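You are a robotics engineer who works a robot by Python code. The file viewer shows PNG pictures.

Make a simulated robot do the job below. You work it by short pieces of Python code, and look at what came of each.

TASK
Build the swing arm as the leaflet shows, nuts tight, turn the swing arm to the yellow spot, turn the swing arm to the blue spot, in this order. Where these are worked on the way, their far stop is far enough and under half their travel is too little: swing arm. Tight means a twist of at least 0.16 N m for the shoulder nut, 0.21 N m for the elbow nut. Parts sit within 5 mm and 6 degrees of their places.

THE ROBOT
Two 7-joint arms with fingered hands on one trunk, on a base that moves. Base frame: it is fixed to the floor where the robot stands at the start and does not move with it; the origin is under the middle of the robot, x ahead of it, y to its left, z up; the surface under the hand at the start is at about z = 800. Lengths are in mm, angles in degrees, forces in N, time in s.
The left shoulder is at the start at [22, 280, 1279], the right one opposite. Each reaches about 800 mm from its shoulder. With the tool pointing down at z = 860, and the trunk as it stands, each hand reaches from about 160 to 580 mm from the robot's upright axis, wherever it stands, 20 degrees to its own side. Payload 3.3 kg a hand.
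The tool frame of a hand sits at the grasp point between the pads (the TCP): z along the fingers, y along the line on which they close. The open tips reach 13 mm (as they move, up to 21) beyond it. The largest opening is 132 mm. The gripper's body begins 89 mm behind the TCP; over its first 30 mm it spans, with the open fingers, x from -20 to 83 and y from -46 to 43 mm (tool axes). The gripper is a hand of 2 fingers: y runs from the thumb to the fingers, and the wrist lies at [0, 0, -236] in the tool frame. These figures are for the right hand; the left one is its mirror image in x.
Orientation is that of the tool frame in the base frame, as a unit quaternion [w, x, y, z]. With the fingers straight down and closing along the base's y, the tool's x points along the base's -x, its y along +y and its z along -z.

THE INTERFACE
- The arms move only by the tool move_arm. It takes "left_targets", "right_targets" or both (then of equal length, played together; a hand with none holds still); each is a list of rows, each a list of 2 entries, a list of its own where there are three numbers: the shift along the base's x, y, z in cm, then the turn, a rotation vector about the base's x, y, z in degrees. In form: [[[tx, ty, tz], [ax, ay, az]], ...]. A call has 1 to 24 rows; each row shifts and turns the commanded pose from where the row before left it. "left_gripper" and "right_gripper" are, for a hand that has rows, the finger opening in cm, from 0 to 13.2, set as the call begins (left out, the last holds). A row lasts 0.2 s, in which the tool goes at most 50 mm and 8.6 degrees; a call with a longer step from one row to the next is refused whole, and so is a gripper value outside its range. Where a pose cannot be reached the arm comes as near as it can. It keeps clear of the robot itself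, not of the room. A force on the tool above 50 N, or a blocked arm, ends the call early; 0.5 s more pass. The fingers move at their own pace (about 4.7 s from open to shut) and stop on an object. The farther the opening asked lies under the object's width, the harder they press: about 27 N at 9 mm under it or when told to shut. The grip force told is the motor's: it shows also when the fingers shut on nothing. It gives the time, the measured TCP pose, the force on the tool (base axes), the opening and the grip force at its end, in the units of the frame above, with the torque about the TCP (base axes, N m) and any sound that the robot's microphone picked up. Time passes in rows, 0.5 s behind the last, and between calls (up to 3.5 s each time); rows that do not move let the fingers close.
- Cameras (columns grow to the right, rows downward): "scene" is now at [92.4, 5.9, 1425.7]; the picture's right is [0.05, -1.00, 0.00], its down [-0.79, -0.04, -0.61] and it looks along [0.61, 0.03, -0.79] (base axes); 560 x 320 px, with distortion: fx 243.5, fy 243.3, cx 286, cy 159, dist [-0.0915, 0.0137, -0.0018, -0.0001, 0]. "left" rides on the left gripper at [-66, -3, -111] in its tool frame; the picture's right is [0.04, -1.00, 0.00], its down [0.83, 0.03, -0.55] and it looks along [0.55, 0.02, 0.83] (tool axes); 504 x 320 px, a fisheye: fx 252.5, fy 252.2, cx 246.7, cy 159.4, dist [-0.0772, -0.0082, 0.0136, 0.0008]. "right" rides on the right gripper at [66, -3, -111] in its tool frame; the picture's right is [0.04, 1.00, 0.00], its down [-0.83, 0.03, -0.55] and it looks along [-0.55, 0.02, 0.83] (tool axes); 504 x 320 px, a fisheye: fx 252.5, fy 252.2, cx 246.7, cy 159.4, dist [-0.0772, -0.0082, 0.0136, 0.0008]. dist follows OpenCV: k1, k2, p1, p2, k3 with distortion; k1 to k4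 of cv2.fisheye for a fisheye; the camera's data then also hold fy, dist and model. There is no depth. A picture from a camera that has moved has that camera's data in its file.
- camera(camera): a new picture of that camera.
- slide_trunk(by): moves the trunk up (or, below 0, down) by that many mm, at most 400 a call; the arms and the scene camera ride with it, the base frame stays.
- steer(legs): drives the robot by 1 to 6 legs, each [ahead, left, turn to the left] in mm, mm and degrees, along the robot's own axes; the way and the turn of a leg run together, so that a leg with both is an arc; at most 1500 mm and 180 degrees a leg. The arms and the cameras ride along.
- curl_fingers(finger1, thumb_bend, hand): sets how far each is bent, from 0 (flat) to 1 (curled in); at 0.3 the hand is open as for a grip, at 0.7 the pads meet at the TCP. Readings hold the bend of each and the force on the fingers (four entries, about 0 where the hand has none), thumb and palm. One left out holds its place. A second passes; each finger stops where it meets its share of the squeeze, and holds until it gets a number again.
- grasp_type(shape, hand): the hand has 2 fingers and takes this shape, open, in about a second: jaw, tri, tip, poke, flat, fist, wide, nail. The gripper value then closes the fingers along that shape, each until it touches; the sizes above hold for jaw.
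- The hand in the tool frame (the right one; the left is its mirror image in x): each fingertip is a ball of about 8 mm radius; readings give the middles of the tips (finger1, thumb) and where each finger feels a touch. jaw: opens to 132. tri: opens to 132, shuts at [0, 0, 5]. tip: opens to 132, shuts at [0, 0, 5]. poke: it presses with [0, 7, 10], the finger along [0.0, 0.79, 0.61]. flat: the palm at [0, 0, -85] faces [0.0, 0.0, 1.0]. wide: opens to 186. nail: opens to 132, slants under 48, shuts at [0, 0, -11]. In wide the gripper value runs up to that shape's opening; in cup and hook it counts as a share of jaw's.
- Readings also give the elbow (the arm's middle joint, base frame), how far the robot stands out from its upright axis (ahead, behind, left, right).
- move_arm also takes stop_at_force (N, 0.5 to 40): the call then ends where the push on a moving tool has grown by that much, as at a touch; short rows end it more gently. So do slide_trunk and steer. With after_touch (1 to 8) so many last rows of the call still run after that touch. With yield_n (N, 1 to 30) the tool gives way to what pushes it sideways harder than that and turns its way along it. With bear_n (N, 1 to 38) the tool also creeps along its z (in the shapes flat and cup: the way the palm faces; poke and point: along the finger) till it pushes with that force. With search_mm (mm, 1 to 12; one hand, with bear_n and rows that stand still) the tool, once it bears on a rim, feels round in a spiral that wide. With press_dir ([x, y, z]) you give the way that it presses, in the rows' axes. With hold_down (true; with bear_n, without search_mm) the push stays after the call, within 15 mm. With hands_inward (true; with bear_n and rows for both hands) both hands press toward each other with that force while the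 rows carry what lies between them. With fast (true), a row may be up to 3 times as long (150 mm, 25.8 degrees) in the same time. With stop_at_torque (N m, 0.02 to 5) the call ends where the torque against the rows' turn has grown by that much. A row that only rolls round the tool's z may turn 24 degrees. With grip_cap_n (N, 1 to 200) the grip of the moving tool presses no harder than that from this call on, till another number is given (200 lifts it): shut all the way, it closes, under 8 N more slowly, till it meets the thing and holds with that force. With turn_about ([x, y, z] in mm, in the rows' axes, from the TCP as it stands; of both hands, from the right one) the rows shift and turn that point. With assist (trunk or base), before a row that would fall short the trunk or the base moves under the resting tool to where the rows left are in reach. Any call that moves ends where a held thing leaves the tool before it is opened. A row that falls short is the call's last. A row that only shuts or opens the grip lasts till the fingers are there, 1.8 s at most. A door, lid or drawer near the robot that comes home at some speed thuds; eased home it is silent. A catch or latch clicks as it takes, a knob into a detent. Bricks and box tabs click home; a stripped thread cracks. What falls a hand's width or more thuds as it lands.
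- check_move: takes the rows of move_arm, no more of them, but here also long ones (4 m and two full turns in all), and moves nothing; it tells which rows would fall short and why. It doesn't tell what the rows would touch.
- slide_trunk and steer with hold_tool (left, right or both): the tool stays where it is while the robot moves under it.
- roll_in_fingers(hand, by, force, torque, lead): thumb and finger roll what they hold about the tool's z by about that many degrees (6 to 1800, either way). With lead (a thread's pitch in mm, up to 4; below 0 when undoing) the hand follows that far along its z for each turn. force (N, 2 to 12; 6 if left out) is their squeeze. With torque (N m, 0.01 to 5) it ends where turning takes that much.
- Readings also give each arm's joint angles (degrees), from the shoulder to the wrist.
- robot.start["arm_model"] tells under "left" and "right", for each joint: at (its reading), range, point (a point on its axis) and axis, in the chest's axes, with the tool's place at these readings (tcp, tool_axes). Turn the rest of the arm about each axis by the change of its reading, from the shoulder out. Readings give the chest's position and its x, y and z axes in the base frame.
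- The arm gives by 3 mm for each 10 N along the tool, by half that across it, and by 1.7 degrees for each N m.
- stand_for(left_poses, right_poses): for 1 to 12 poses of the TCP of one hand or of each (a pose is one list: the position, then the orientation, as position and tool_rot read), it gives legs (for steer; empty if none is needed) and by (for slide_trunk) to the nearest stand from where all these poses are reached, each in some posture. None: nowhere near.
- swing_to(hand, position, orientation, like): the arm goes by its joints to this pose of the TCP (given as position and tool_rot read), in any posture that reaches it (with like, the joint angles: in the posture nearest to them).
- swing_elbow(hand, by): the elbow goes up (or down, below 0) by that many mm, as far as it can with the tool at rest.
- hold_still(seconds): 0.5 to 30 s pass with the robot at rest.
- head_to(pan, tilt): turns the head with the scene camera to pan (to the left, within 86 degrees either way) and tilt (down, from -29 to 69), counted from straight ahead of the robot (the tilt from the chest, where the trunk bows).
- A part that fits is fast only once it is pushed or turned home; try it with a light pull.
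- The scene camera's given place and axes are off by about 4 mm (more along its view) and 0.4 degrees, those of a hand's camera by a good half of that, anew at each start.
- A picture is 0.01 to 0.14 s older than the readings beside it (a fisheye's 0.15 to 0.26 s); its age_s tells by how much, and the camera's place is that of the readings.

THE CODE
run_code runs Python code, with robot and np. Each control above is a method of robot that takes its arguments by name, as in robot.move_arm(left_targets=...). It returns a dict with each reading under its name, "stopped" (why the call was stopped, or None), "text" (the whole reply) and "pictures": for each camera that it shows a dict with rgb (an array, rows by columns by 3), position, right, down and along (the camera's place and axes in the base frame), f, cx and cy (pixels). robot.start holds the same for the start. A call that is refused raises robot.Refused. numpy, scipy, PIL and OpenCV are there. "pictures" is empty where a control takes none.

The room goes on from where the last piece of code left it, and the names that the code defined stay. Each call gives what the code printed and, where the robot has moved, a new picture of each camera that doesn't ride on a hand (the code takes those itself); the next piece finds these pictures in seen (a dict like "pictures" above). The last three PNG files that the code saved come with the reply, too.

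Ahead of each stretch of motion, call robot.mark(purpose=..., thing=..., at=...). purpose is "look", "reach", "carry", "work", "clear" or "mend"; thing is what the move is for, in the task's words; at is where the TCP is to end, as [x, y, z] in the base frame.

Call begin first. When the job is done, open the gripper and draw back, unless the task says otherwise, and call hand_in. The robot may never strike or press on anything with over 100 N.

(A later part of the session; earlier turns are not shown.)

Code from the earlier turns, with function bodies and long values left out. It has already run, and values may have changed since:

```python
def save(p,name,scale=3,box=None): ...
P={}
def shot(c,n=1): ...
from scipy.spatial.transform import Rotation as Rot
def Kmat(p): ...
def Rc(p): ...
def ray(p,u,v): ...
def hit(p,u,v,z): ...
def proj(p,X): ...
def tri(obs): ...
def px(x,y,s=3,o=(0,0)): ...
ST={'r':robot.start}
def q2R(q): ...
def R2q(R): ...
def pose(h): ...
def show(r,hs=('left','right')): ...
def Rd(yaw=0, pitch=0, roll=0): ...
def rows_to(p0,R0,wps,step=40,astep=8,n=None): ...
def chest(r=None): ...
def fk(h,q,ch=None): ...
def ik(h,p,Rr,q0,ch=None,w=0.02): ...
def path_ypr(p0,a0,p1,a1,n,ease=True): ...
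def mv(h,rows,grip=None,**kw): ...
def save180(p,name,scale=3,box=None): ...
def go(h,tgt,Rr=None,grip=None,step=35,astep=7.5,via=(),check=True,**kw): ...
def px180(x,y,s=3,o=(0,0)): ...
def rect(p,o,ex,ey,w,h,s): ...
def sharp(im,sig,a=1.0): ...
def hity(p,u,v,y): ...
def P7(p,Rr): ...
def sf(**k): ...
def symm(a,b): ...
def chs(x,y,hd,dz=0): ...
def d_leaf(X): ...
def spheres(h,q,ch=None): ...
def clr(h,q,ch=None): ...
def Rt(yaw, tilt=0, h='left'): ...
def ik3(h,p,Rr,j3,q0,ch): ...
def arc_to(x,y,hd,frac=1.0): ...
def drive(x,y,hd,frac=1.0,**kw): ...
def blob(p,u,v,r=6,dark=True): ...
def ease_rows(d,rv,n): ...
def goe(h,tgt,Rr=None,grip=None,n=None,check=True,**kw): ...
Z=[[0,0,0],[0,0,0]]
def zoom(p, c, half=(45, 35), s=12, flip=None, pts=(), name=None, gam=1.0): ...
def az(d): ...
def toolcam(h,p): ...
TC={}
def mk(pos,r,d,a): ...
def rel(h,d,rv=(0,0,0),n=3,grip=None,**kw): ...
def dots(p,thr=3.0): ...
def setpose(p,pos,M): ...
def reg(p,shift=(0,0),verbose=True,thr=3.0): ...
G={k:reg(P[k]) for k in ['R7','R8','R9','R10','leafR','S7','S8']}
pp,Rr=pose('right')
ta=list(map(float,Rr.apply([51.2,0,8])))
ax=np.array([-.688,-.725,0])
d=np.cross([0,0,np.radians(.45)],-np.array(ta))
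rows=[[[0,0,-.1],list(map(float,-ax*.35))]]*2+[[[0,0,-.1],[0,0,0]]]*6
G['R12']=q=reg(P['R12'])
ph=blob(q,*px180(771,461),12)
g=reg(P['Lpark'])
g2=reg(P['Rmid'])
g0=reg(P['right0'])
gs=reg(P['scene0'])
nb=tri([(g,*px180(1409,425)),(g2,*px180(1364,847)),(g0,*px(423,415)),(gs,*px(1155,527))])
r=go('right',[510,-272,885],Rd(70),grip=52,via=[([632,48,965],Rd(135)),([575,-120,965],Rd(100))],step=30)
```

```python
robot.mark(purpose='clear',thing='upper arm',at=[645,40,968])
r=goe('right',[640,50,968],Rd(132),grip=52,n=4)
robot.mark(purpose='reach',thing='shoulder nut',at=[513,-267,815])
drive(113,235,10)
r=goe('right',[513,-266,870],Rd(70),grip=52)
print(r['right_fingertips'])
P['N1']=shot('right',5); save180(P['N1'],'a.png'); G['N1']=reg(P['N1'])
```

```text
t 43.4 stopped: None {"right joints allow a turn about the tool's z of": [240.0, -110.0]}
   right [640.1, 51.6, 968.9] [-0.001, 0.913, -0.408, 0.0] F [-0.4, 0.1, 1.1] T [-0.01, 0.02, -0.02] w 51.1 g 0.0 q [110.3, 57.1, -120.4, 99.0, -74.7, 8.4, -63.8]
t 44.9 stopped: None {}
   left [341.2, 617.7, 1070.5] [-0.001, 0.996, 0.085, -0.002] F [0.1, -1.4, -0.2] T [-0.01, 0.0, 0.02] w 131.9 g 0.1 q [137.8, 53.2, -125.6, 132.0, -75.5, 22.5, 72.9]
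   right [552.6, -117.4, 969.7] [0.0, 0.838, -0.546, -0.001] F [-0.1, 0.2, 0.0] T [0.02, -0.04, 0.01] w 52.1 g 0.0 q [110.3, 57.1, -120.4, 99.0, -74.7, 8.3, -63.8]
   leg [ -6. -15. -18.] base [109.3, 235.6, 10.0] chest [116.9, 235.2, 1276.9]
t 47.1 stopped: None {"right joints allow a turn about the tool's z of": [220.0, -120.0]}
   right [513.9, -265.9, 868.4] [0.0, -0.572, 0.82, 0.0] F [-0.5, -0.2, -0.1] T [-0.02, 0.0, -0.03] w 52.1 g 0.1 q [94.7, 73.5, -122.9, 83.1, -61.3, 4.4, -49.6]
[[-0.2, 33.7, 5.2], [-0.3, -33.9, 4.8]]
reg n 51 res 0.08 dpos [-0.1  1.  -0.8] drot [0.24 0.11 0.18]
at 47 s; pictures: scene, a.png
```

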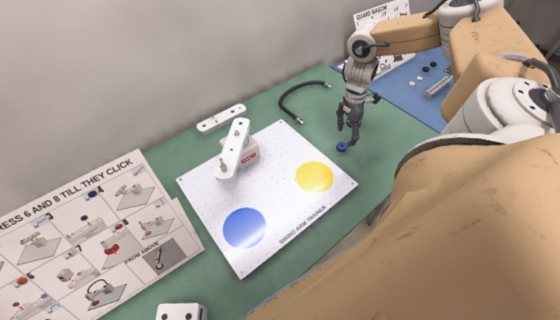

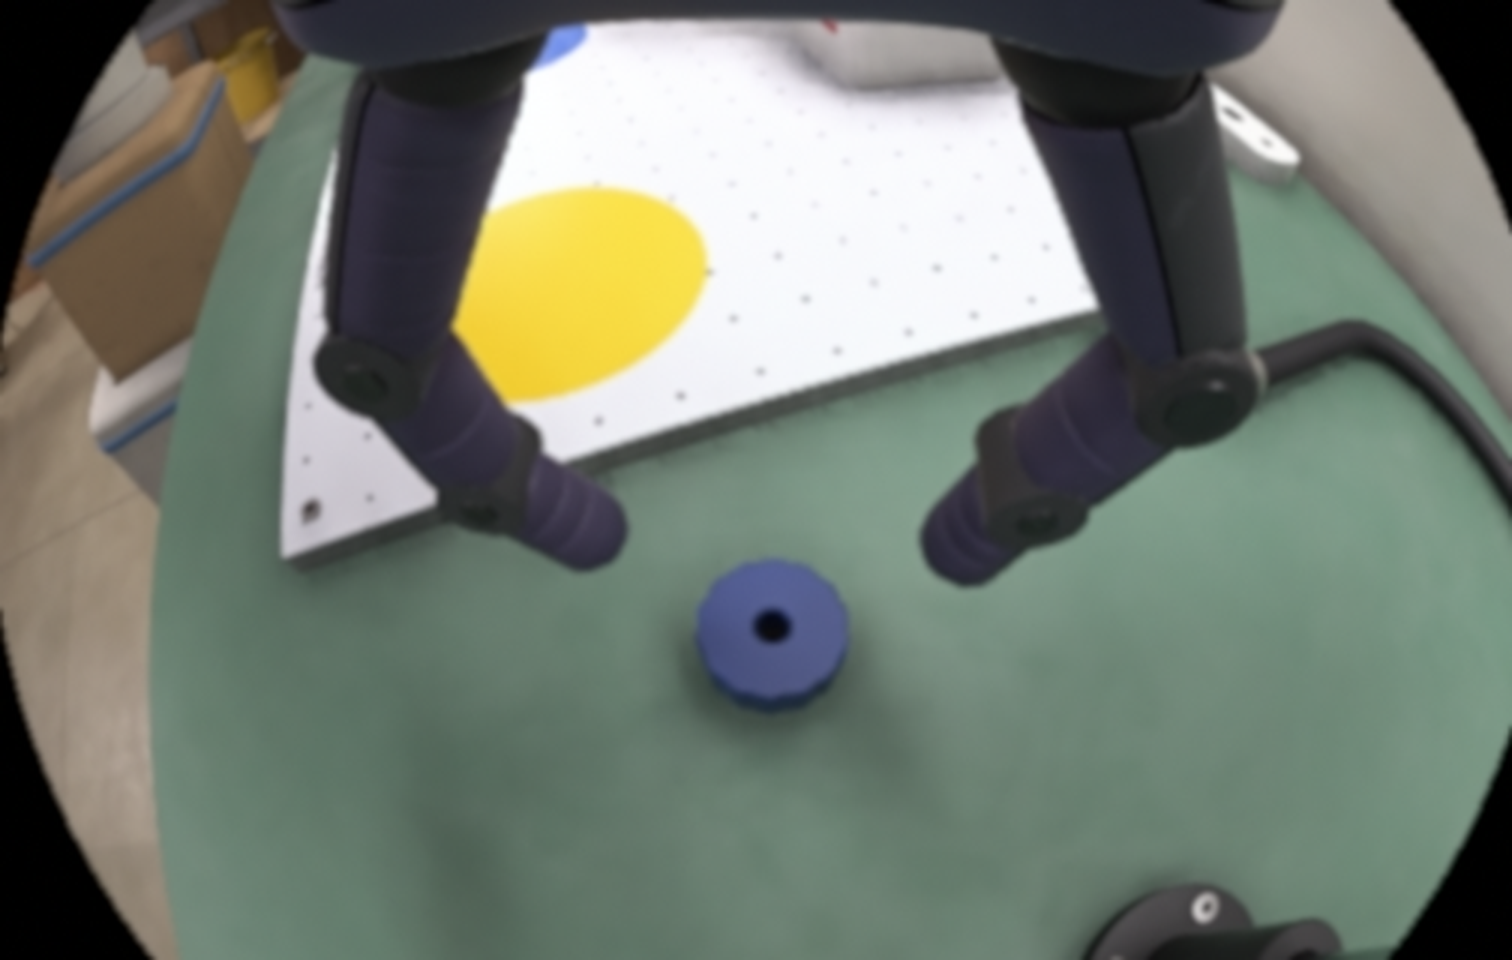

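```python
TC['right']['position']=np.array([65.5,-1.8,-111.8])
p=P['N1']; t=toolcam('right',p); pp,Rr=pose('right')
h=blob(p,*px180(772,626),10)
print(tri([(G['N1'],*h),(g,*px180(1409,425)),(g2,*px180(1364,847)),(g0,*px(423,415)),(gs,*px(1155,527))]))
zt=pp[2]-817
c=hit(t,*h,zt); print(c,np.linalg.norm(hit(t,*px180(697,630),zt)-hit(t,*px180(850,630),zt)),np.linalg.norm(hit(t,*px180(754,626),zt)-hit(t,*px180(791,626),zt)))
def ballpts(t,c,r=8,n=24):
    d=np.array(c)-t['position']; d/=np.linalg.norm(d); a=np.cross(d,[0,1,0]); a/=np.linalg.norm(a); b=np.cross(d,a)
    th=np.linspace(0,2*np.pi,n,endpoint=False); return proj(t,np.array(c)+r*(np.outer(np.cos(th),a)+np.outer(np.sin(th),b)))
def circ(t,c,r,n=32):
    th=np.linspace(0,2*np.pi,n,endpoint=False); return proj(t,np.array(c)+r*np.c_[np.cos(th),np.sin(th),0*th])
za=zoom(p,px180(772,590),(85,50),9,name='a.png',pts=np.r_[ballpts(t,[0,33.8,5.2]),ballpts(t,[0,-34,5.2]),circ(t,c,17.5),circ(t,c+[0,0,16],17.5)])
```

```text
(array([ 513.3, -266. ,  817.5]), [array([ 0.5, -0.9]), array([0.1, 0.7]), array([-0., -0.]), array([ 0.2, -0.2]), array([0. , 0.3])])
[-1.694  0.361 51.4  ] 35.58927861758404 8.595905979018054
at 47 s; pictures: a.png
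```

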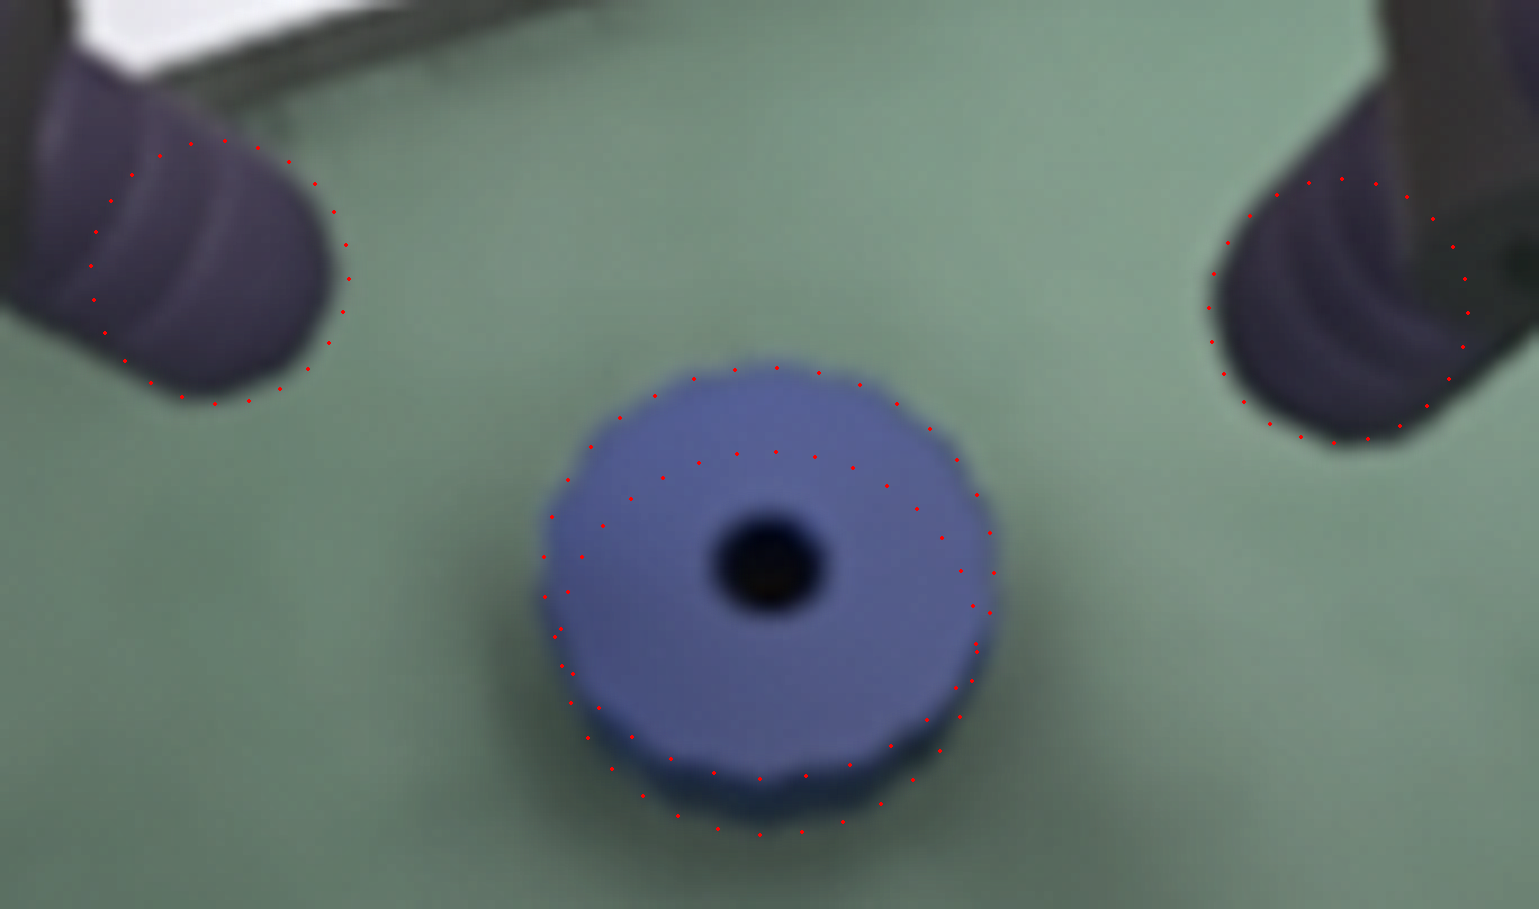

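```python
tg=pp+Rr.apply([-2.2,0.4,52]); tg[2]=815
r=goe('right',tg,Rd(70),grip=45,n=5)
P['N2']=p=shot('right',5); t=toolcam('right',p); G['N2']=reg(p)
h2=blob(p,*proj(t,[0,0,-1])[0],13); X,e=tri([(G['N1'],*h),(G['N2'],*h2)]); print(X,e)
pp,Rr=pose('right'); c=hit(t,*h2,G['N2']['position'][2]-111.8-X[2]); print(c)
ft=r['right_fingertips']
za=zoom(p,px180(772,540),(85,50),9,name='a.png',pts=np.r_[ballpts(t,ft[0]),ballpts(t,ft[1]),circ(t,c,17.8),circ(t,c+[0,0,14],17.8)])
```

```text
t 48.5 stopped: None {"right joints allow a turn about the tool's z of": [230.0, -130.0]}
   right [513.8, -262.9, 815.4] [-0.001, -0.573, 0.819, -0.001] F [0.4, 0.0, 0.4] T [0.01, 0.07, -0.02] w 43.5 g 0.2 q [83.7, 68.3, -123.5, 76.8, -50.3, 5.8, -48.7]
reg n 32 res 0.06 dpos [ 1.2  0.4 -1.7] drot [0.23 0.37 0.3 ]
[ 513.7 -265.7  818.1] [array([-0.1,  0. ]), array([ 0.1, -0. ])]
[ 1.669  0.444 -3.582]
at 49 s; pictures: scene, a.png
```

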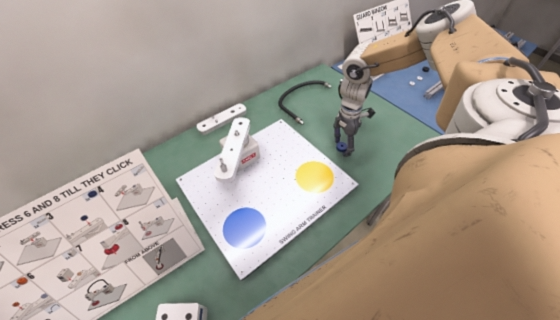

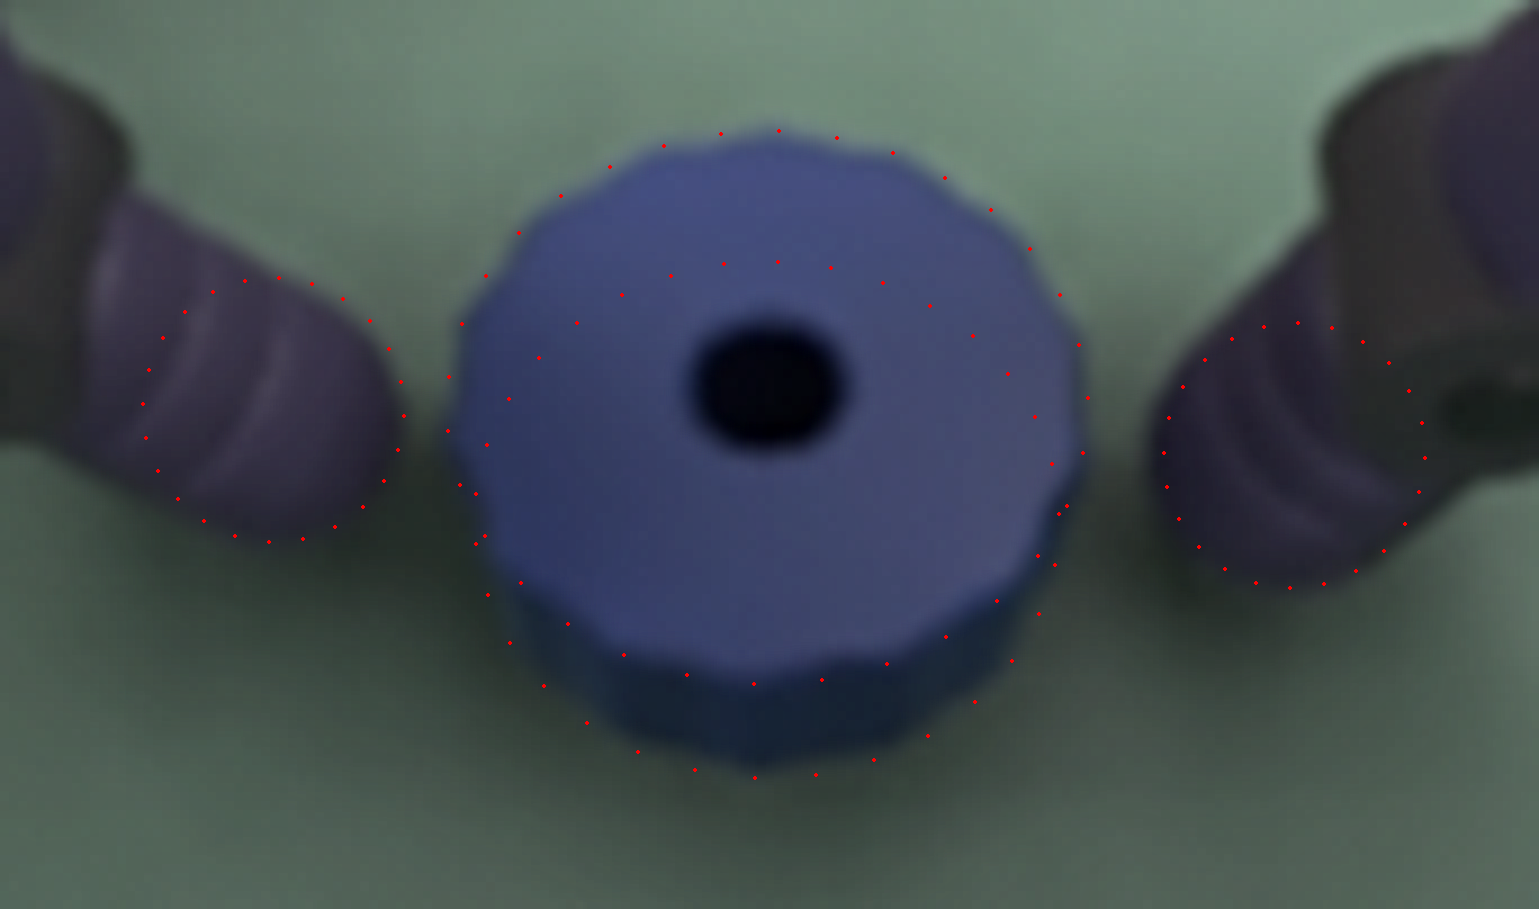

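```python
q=G['N1']; a=hit(q,*px180(282,556),812); print(a,[ (z,hit(q,*px180(298,573),z).round(1)) for z in (800,802,804)])
d=Rr.apply([1.4,0.3,-2])
r=mv('right',[[list(map(float,d/10)),[0,0,0]]]+[Z]*5,grip=20,grip_cap_n=8)
P['N3']=p=shot('right',5); t=toolcam('right',p); ft=r['right_fingertips']; print(ft)
h3=blob(p,*proj(t,[0,0,-2])[0],13); c=hit(t,*h3,-2.5); print(c)
za=zoom(p,px180(772,540),(85,50),9,name='a.png',pts=np.r_[ballpts(t,ft[0]),ballpts(t,ft[1]),circ(t,c,17.8),circ(t,c+[0,0,13],17.8)])
```

```text
[ 377.037 -204.387  812.   ] [(800, array([ 376.1, -203.7,  800. ])), (802, array([ 377.4, -205.1,  802. ])), (804, array([ 378.7, -206.5,  804. ]))]
t 49.8 stopped: None {'left_mean force': [0.05, 0.23, -0.16], 'right_mean force': [0.19, -0.06, 0.06], 'right_touch': [[0.1, 17.8, 5.0], [-0.7, -16.8, 4.2]], "right joints allow a turn about the tool's z of": [230.0, -130.0]}
   right [514.3, -265.5, 816.8] [-0.001, -0.573, 0.819, -0.001] F [0.1, -0.9, 0.2] T [-0.01, -0.02, 0.0] w 32.6 g 8.2 q [84.1, 68.7, -123.5, 77.0, -50.7, 5.8, -49.0]
[[-1.0, 23.8, 4.9], [-0.3, -22.9, 3.7]]
[ 0.433  1.025 -2.5  ]
at 50 s; pictures: scene, a.png
```

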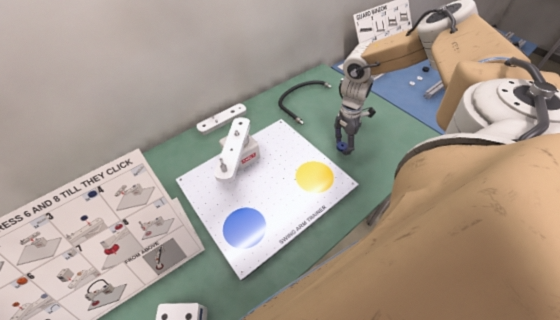

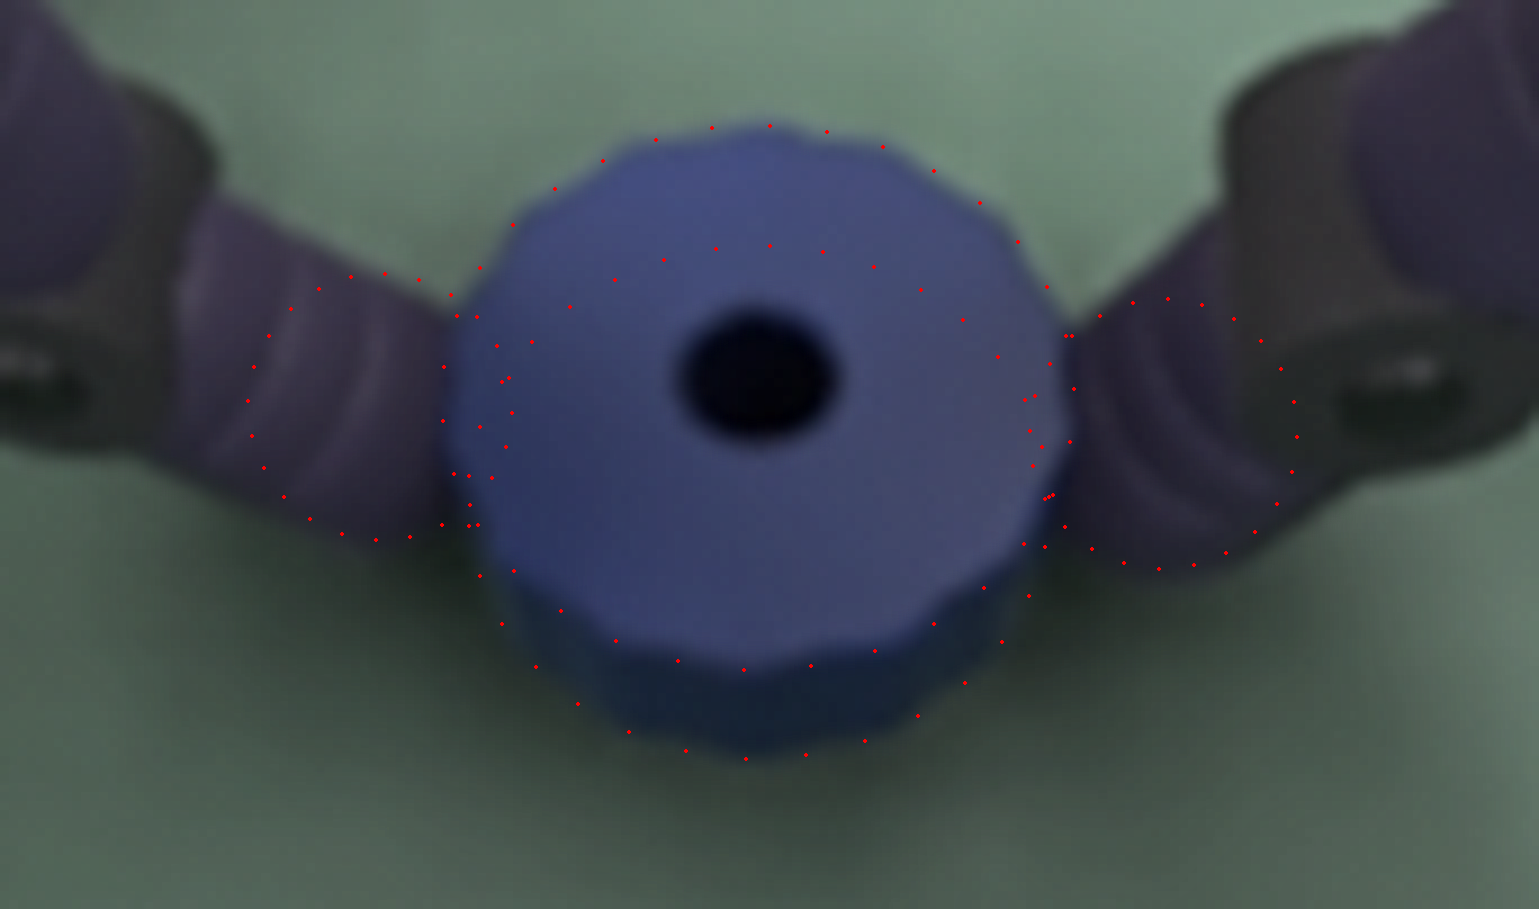

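```python
STUD=np.array([673.4,23.2,932.])
def spline_rows(h,pts,Rr,n):
    from scipy.interpolate import PchipInterpolator
    p0,R0=pose(h); Q=np.array([p0]+[np.array(p,float) for p in pts]); s=np.r_[0,np.cumsum(np.linalg.norm(np.diff(Q,axis=0),axis=1))]; s/=s[-1]
    u=np.linspace(0,1,n+1); u=0.3*u+0.7*(3*u*u-2*u**3); X=PchipInterpolator(s,Q)(u)
    rv=np.zeros(3) if Rr is None else np.degrees((Rr*R0.inv()).as_rotvec())
    return [[list(map(float,d/10)),list(map(float,rv*k))] for d,k in zip(np.diff(X,axis=0),np.diff(u))]
def flow(h,pts,Rr=None,n=16,grip=None,**kw):
    rows=spline_rows(h,pts,Rr,n); c=robot.check_move(**{h+'_targets':rows})['text']
    if not c.startswith('every'): print('NOT MOVED',c); raise RuntimeError('short')
    return mv(h,rows,grip,**kw)
def toolpose(h,g):
    # tool pose in the board-registered frame, from a registered hand picture
    t=TC[h]; M=Rc(g)@Rc(t).T; return g['position']-M@t['position'],Rot.from_matrix(M)
def tilt(Rr): return np.degrees(Rr.apply([0,0,1])[:2]).round(2)
robot.mark(purpose='carry',thing='shoulder nut',at=[673,23,945])
r=flow('right',[[520,-252,865],[610,-90,962],[672.7,22.4,957]],Rd(135),n=16)
P['N4']=p=shot('right',5); G['N4']=reg(p); t=toolcam('right',p); tp,tR=toolpose('right',G['N4'])
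h4=blob(p,*h3,13); c=hit(t,*h4,-2.5); print(c,tp,tilt(tR),'stud in tool',tR.inv().apply(STUD-tp))
save180(p,'a.png'); za=zoom(p,px180(772,540),(85,50),9,name='b.png',pts=np.r_[circ(t,c,17.8),circ(t,c+[0,0,13],17.8)])
```

```text
t 53.5 stopped: None {'right_touch': [[-0.2, 18.3, 4.9], [-1.1, -17.3, 4.0]], "right joints allow a turn about the tool's z of": [280.0, -100.0]}
   right [671.6, 24.1, 960.3] [-0.004, 0.924, -0.382, -0.001] F [0.0, 0.8, -0.3] T [0.0, 0.01, 0.0] w 32.6 g 8.0 q [99.7, 16.4, -125.1, 49.0, -69.5, 27.7, -90.1]
reg n 76 res 0.08 dpos [-0.9 -0.4  0.3] drot [-0.07  0.23  0.19]
[ 0.296  0.998 -2.5  ] [670.613  23.732 958.718] [-0.26  0.32] stud in tool [ 2.546 -1.558 26.702]
at 53 s; pictures: scene, a.png, b.png
```

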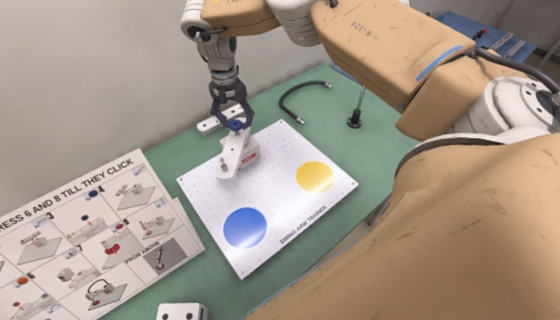

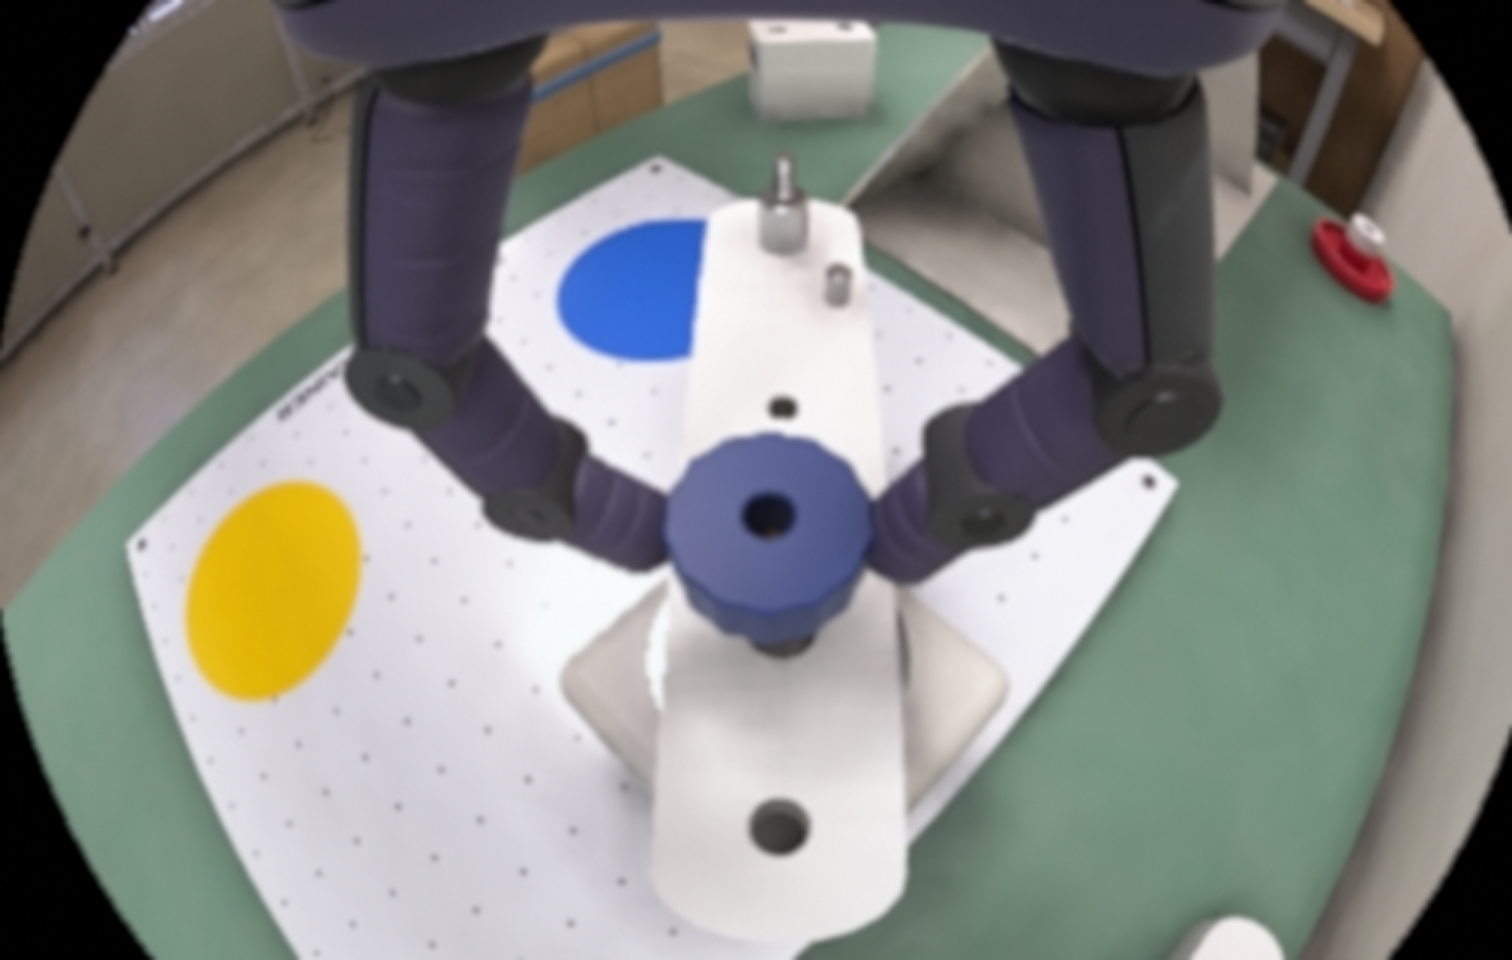

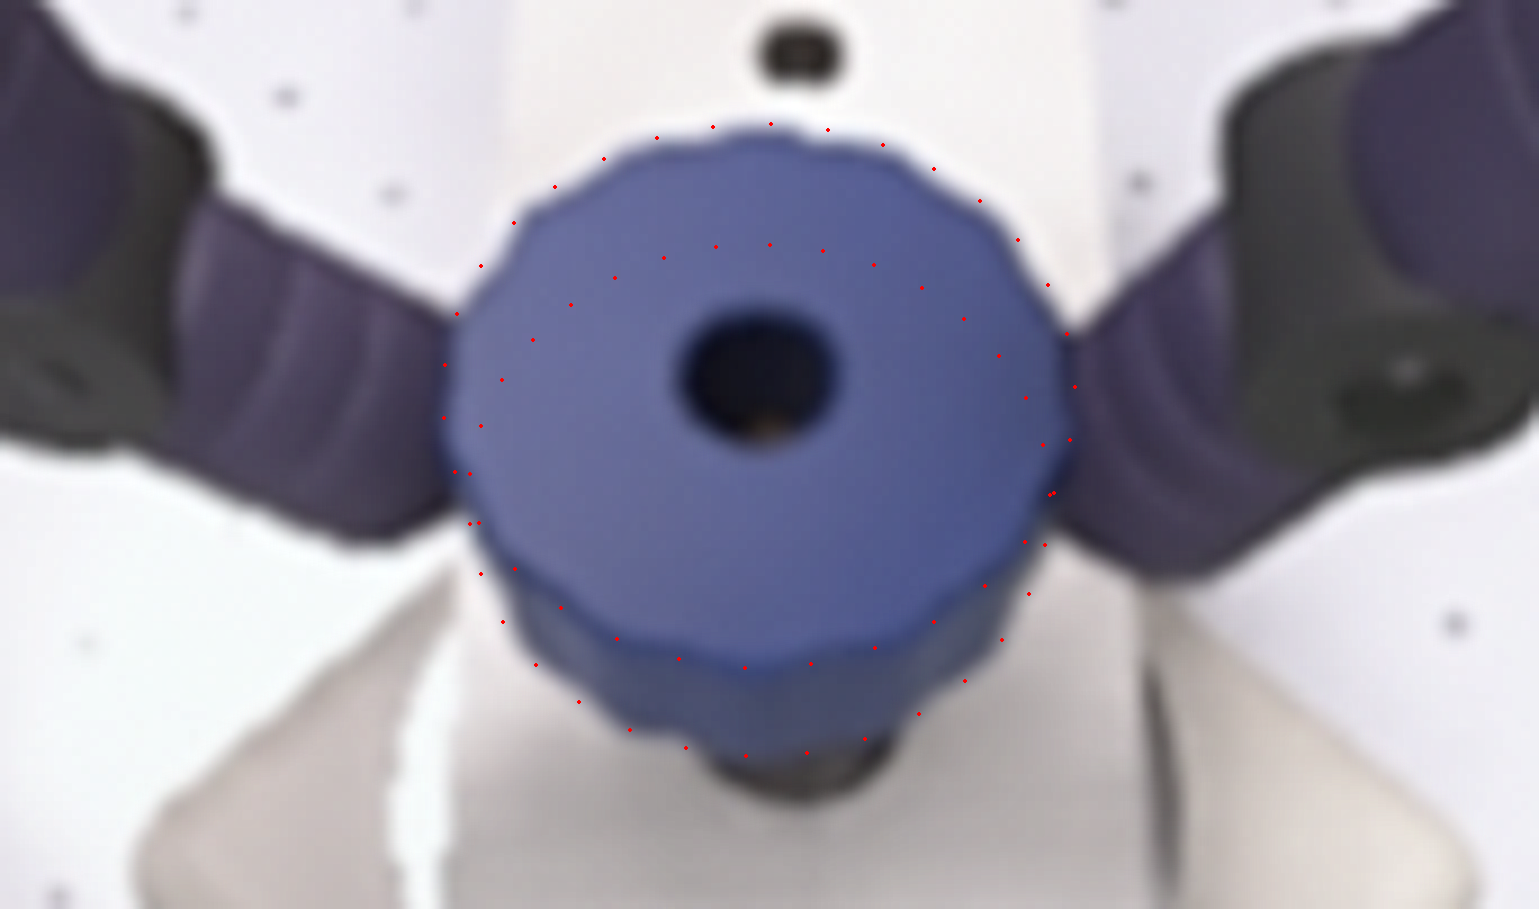

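```python
q=G['N4']; ph=hit(q,*blob(q,*px180(783,407),8),918.5); th=hit(q,*blob(q,*px180(779,827),14),918.5); print(ph,th,np.linalg.norm(ph-th),az(ph-th),ph+(th-ph)*60/np.linalg.norm(ph-th))
cn=np.array([0,1.0,11])
d=STUD+[0,0,4]-(tp+tR.apply(cn)); print(d)
r=rel('right',d,n=3)
P['N5']=p=shot('right',5); G['N5']=reg(p); tp,tR=toolpose('right',G['N5']); print(tp,tilt(tR),'stud in tool',tR.inv().apply(STUD-tp))
```

```text
[629.375  64.801 918.5  ] [706.294  -7.351 918.5  ] 105.46289957310096 136.83138277141708 [673.136  23.752 918.5  ]
[  3.538   0.119 -11.717]
t 54.4 stopped: None {'right_touch': [[0.4, 18.3, 5.3], [-1.1, -17.5, 4.0]], "right joints allow a turn about the tool's z of": [290.0, -90.0]}
   right [675.1, 24.2, 947.1] [-0.004, 0.924, -0.382, -0.001] F [-0.4, -1.0, 1.8] T [-0.04, 0.02, -0.01] w 32.7 g 7.6 q [97.9, 14.8, -126.5, 45.7, -68.3, 29.0, -90.9]
reg n 75 res 0.08 dpos [-0.6  1.1 -0.2] drot [-0.08  0.2   0.21]
[674.473  24.698 948.716] [-0.24  0.31] stud in tool [ 0.4    1.835 16.712]
at 54 s; pictures: scene
```

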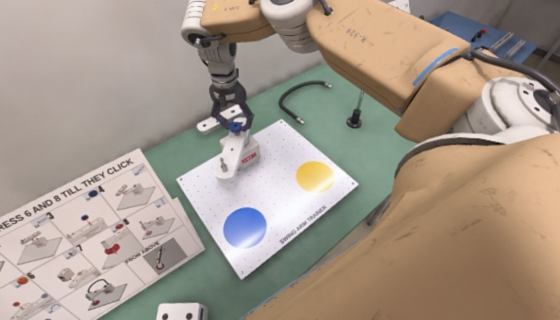

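```python
STUD=np.array([673.3,23.3,932.])
d=STUD-(tp+tR.apply(cn)); print(d)
r=mv('right',[[[d[0]/10,d[1]/10,-.1],[0,0,0]]]+[[[0,0,-.1],[0,0,0]]]*20,stop_at_force=3)
def look(h,k,pts=None):
    P[k]=shot(h,5); G[k]=reg(P[k]); tp,tR=toolpose(h,G[k]); print(k,'tool',tp.round(1),'tilt',tilt(tR),'yaw',round(az(-tR.apply([1,0,0])),2)); return tp,tR
tp,tR=look('right','N6'); print('stud in tool',tR.inv().apply(STUD-tp))
p=P['N6']; print(hit(t,*blob(p,*h3,13),-2.5))
za=zoom(p,px180(772,540),(85,50),9,name='b.png',pts=np.r_[circ(t,c,17.8),circ(t,c+[0,0,13],17.8)])
```

```text
[-0.425 -0.745 -5.716]
t 56.9 stopped: stopped in row 10 (right hand): the force on the tool changed by as much as was asked; the commanded pose now lies on the row's line, as far along as the tool got {'right_touch': [[0.2, 18.5, 5.9], [0.2, -16.5, 3.6]], "right joints allow a turn about the tool's z of": [290.0, -90.0], 'stopped in row 10 (right hand)': "the force on the tool changed by as much as was asked; the commanded pose now lies on the row's line, as far along as the tool got"}
   right [674.6, 24.4, 939.4] [-0.002, 0.925, -0.381, -0.002] F [-3.3, 1.2, -0.9] T [-0.03, 0.03, 0.0] w 32.9 g 8.0 q [96.7, 14.6, -126.8, 45.0, -67.4, 28.8, -90.9]
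reg n 75 res 0.06 dpos [-0.3  0.8 -0.5] drot [-0.04  0.25  0.15]
N6 tool [674.4  23.9 938.3] tilt [-0.41  0.22] yaw 135.41
stud in tool [-0.319  1.213  6.321]
[-1.079  1.303 -2.5  ]
at 57 s; pictures: scene, b.png
```

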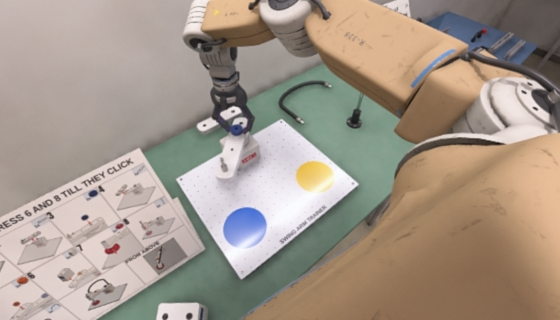

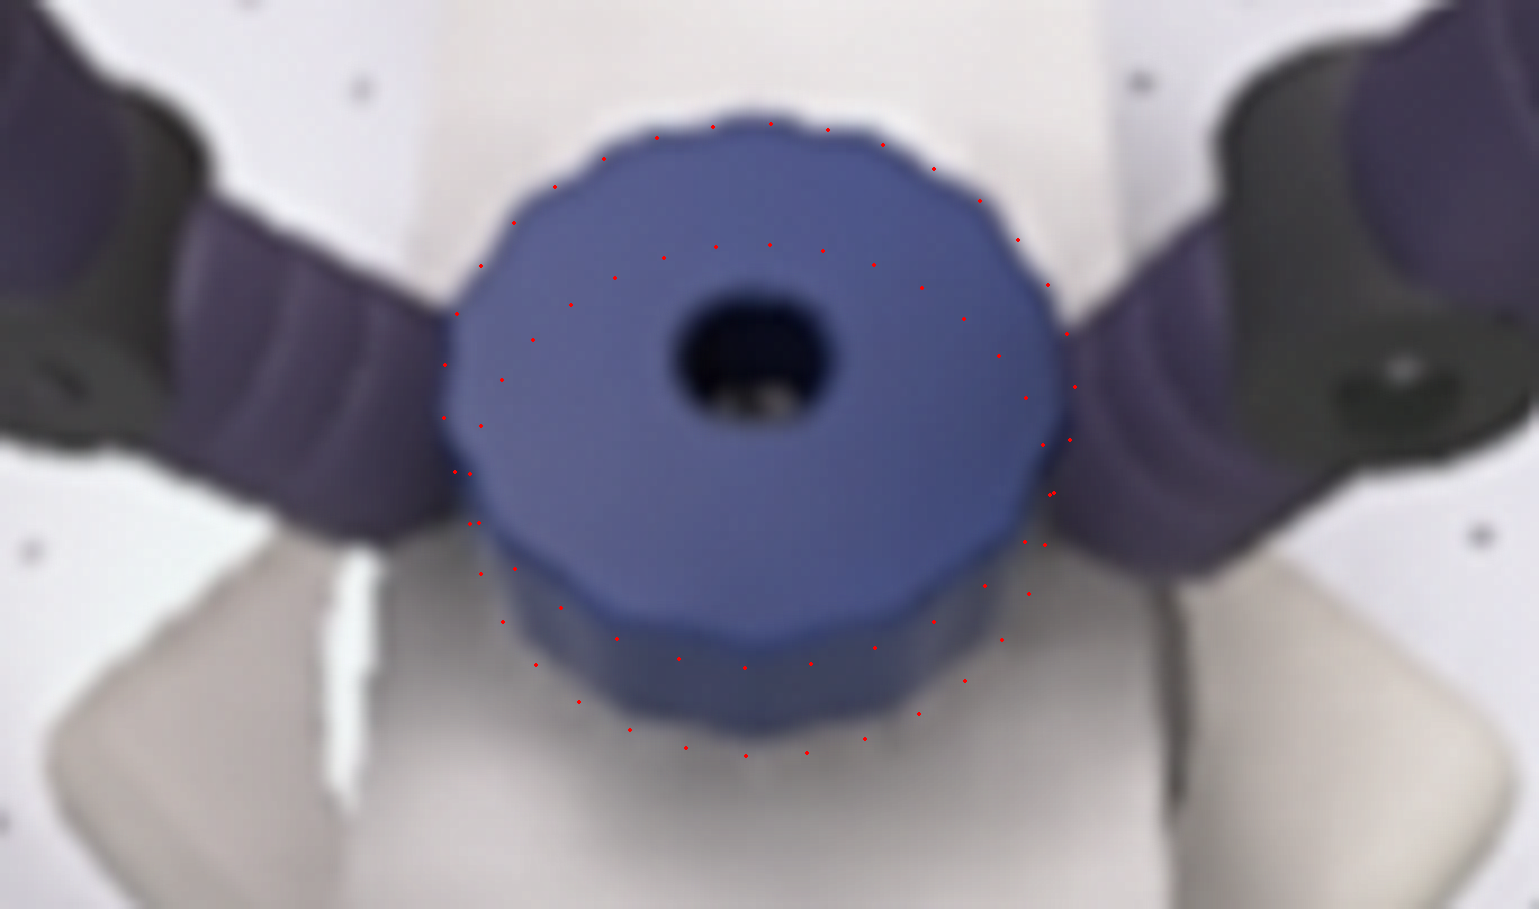

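```python
robot.mark(purpose='work',thing='shoulder nut',at=[673,23,932])
r=mv('right',[[[-.13,-.01,-.02],[0,0,0]]])
r=show(robot.roll_in_fingers(hand='right',by=360,force=8,torque=0.22,lead=1.5),'right')
tp,tR=look('right','N7'); print('stud in tool',tR.inv().apply(STUD-tp))
def on_axis(g,uv,xy):
    d=ray(g,*uv); o=g['position']; k=(np.array(xy[:2])-o[:2])@d[:2]/(d[:2]@d[:2]); return o+k*d
print('before',on_axis(G['N6'],blob(P['N6'],*h3,13),STUD),'after',on_axis(G['N7'],blob(P['N7'],*h3,13),STUD))
za=zoom(P['N7'],px180(772,540),(85,50),9,name='b.png'); save180(P['N7'],'a.png',2)
```

```text
t 57.3 stopped: None {'right_touch': [[-0.3, 18.4, 4.9], [-0.1, -17.5, 4.4]], "right joints allow a turn about the tool's z of": [290.0, -100.0]}
   right [674.2, 24.5, 939.6] [-0.003, 0.925, -0.381, -0.001] F [-1.1, 1.7, -0.7] T [0.0, -0.01, -0.02] w 32.9 g 7.8 q [96.9, 15.1, -126.3, 46.0, -67.5, 28.2, -90.6]
t 93.3 stopped: None {'left_mean force': [-0.23, -0.16, 0.42], 'right_mean force': [-0.25, 0.07, 0.34], 'fingers rolled': 360.0, 'strokes': 6}
   right [671.9, 24.1, 936.4] [-0.007, 0.772, 0.635, -0.001] F [0.0, 0.1, -0.2] T [0.0, -0.01, -0.04] w 43.4 g 0.2 q [88.5, 10.4, -101.3, 21.6, -83.9, 10.8, 123.0]
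reg n 65 res 0.09 dpos [ 1.1  1.  -2.2] drot [-0.17 -0.25  0.35]
N7 tool [673.6  24.6 935.9] tilt [-0.43  0.29] yaw -100.75
stud in tool [-1.346 -0.065  3.926]
before [673.276  23.273 941.947] after [673.889  23.201 941.153]
at 93 s; pictures: scene, b.png, a.png
```

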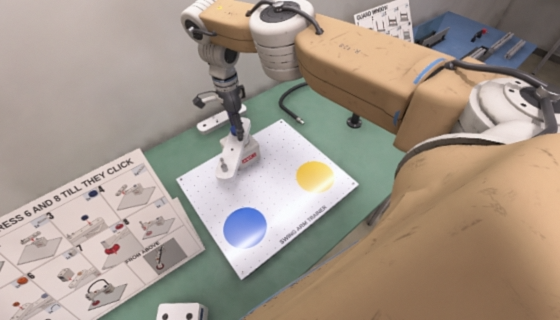

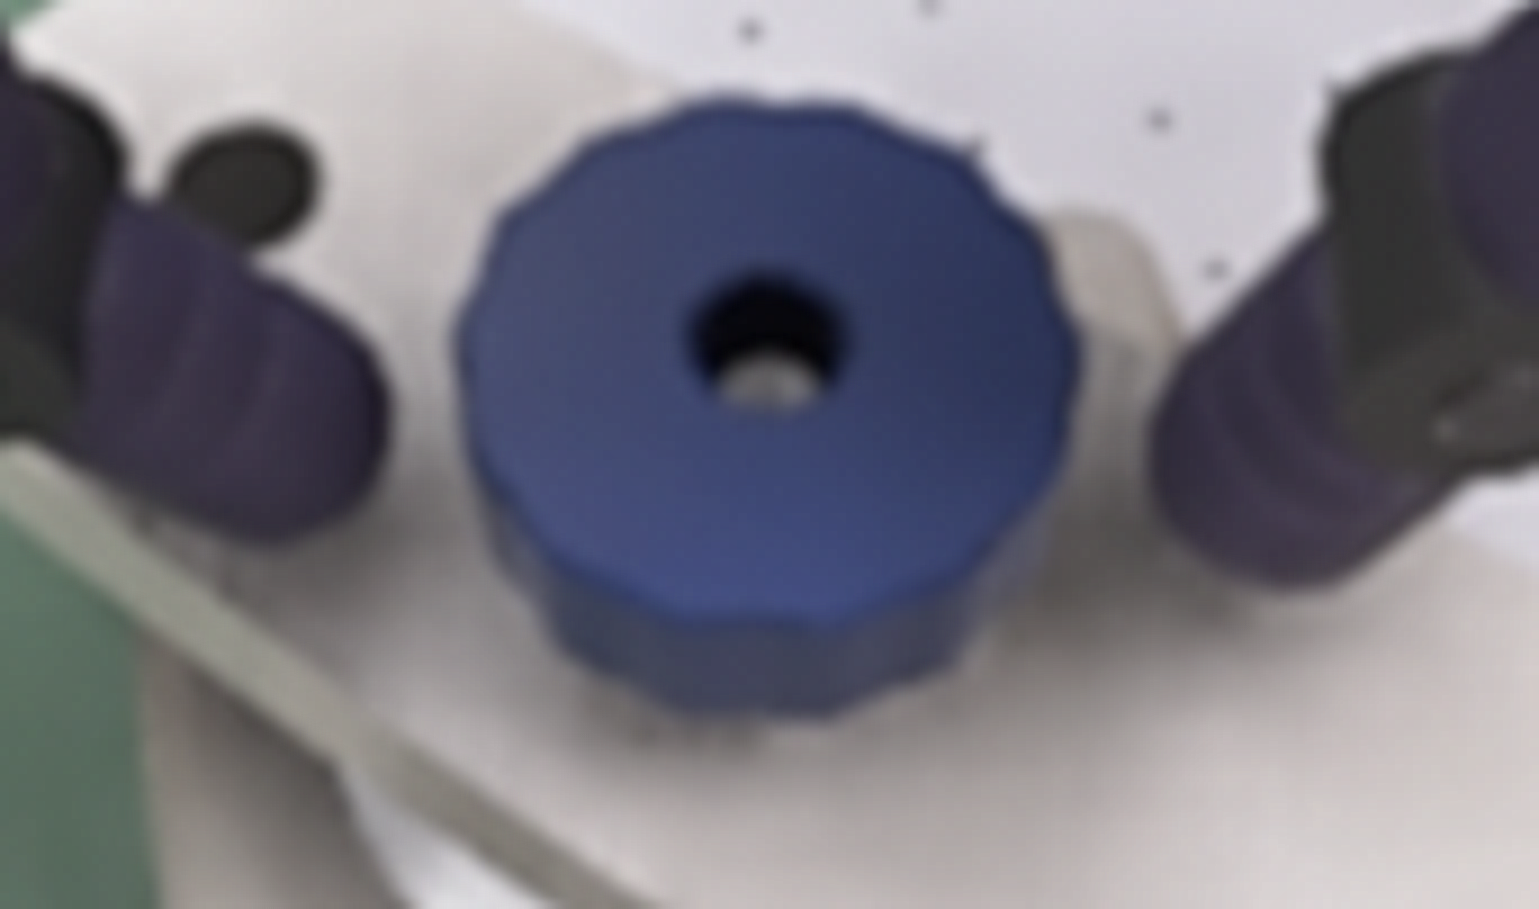

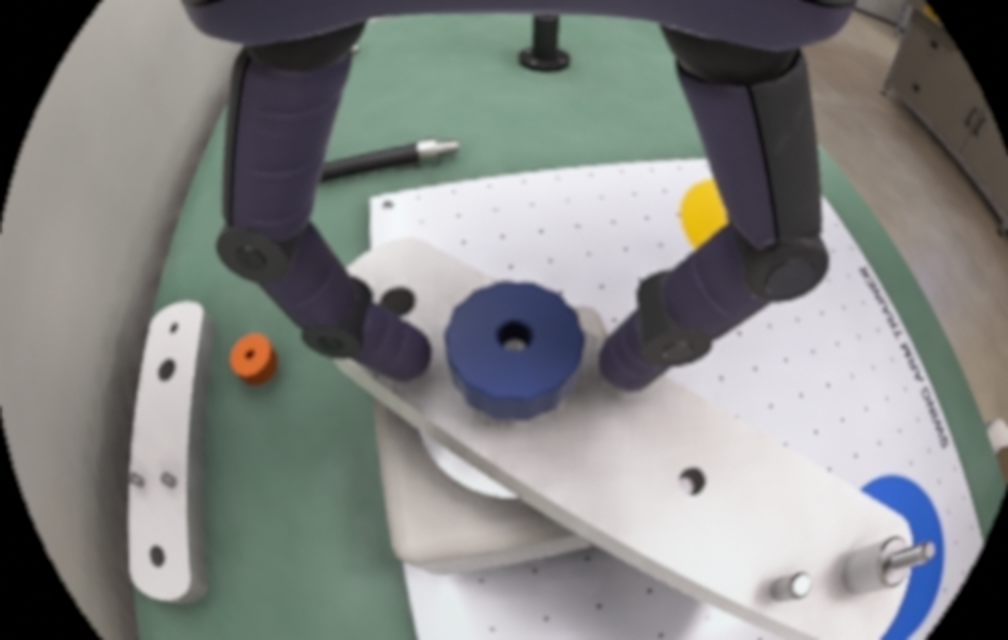

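```python
def allow(h): return ST['r'].get(h+" joints allow a turn about the tool's z of")
def rollrows(h,ang,step=24):
    zz=pose(h)[1].apply([0,0,1]); n=int(np.ceil(abs(ang)/(step-.3))); return [[[0,0,0],list(map(float,zz*ang/n))]]*n
def nut_top(k,xy,h='right',r=13):
    uv=blob(P[k],*proj(toolcam(h,P[k]),[0,0,-3])[0],r); return on_axis(G[k],uv,xy)
r=mv('right',rollrows('right',-280)+[[[0,-.08,0],[0,0,0]]])
tp,tR=look('right','N8'); print('stud in tool',tR.inv().apply(STUD-tp),nut_top('N8',STUD))
```

```text
t 96.9 stopped: None {"right joints allow a turn about the tool's z of": [330.0, -50.0]}
   right [672.6, 23.9, 936.4] [-0.004, 1.0, -0.009, -0.005] F [0.2, -1.1, 0.5] T [-0.02, -0.03, 0.0] w 43.4 g 0.1 q [97.8, 14.7, -130.1, 47.2, -64.5, 31.1, -132.0]
reg n 93 res 0.1 dpos [-1.5 -0.2 -0.6] drot [-0.22  0.1   0.19]
N8 tool [671.7  23.1 935.5] tilt [-0.64  0.22] yaw 179.3
stud in tool [ 1.652 -0.195  3.512] [673.308  22.751 942.101]
at 97 s; pictures: scene
```

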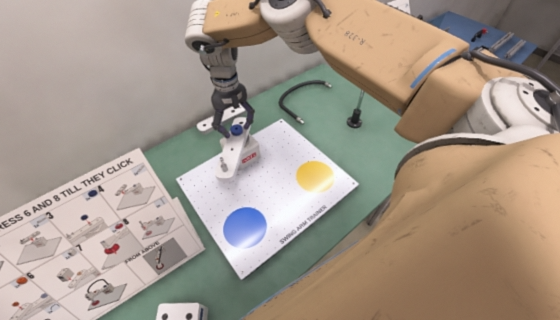

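```python
r=mv('right',[[[.1,0,0],[0,0,0]]]+[Z]*3,grip=25,grip_cap_n=8)
r=mv('right',rollrows('right',280),stop_at_torque=0.14)
tp,tR=look('right','N9'); print('stud in tool',tR.inv().apply(STUD-tp),nut_top('N9',STUD))
za=zoom(P['N9'],px180(772,540),(85,50),7,name='b.png')
```

```text
t 98.5 stopped: None {'left_mean force': [-0.04, -0.44, -0.12], 'right_mean force': [-0.36, 1.16, 0.0], 'right_touch': [[0.6, 18.6, 4.5], [-0.8, -17.3, 5.3]], "right joints allow a turn about the tool's z of": [330.0, -50.0]}
   right [672.7, 23.4, 936.2] [-0.003, 1.0, -0.01, -0.005] F [-0.6, 0.7, -0.1] T [0.0, 0.01, -0.02] w 30.2 g 8.0 q [97.7, 14.4, -130.2, 46.9, -64.6, 31.2, -132.0]
t 101.6 stopped: None {'right_touch': [[1.6, 17.5, 4.4], [-0.9, -18.1, 5.0]], "right joints allow a turn about the tool's z of": [50.0, -330.0]}
   right [673.7, 22.5, 935.9] [-0.005, 0.773, 0.635, -0.004] F [-3.6, 0.0, -1.3] T [0.0, 0.05, 0.08] w 28.6 g 8.1 q [92.8, 13.0, -118.3, 35.9, -74.9, 24.1, 136.7]
reg n 70 res 0.09 dpos [-0.6 -1.2 -0. ] drot [-0.21 -0.54  0.26]
N9 tool [673.5  23.6 935.7] tilt [-0.14  0.01] yaw -100.91
stud in tool [-0.344 -0.169  3.678] [673.717  23.231 941.464]
at 102 s; pictures: scene, b.png
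```

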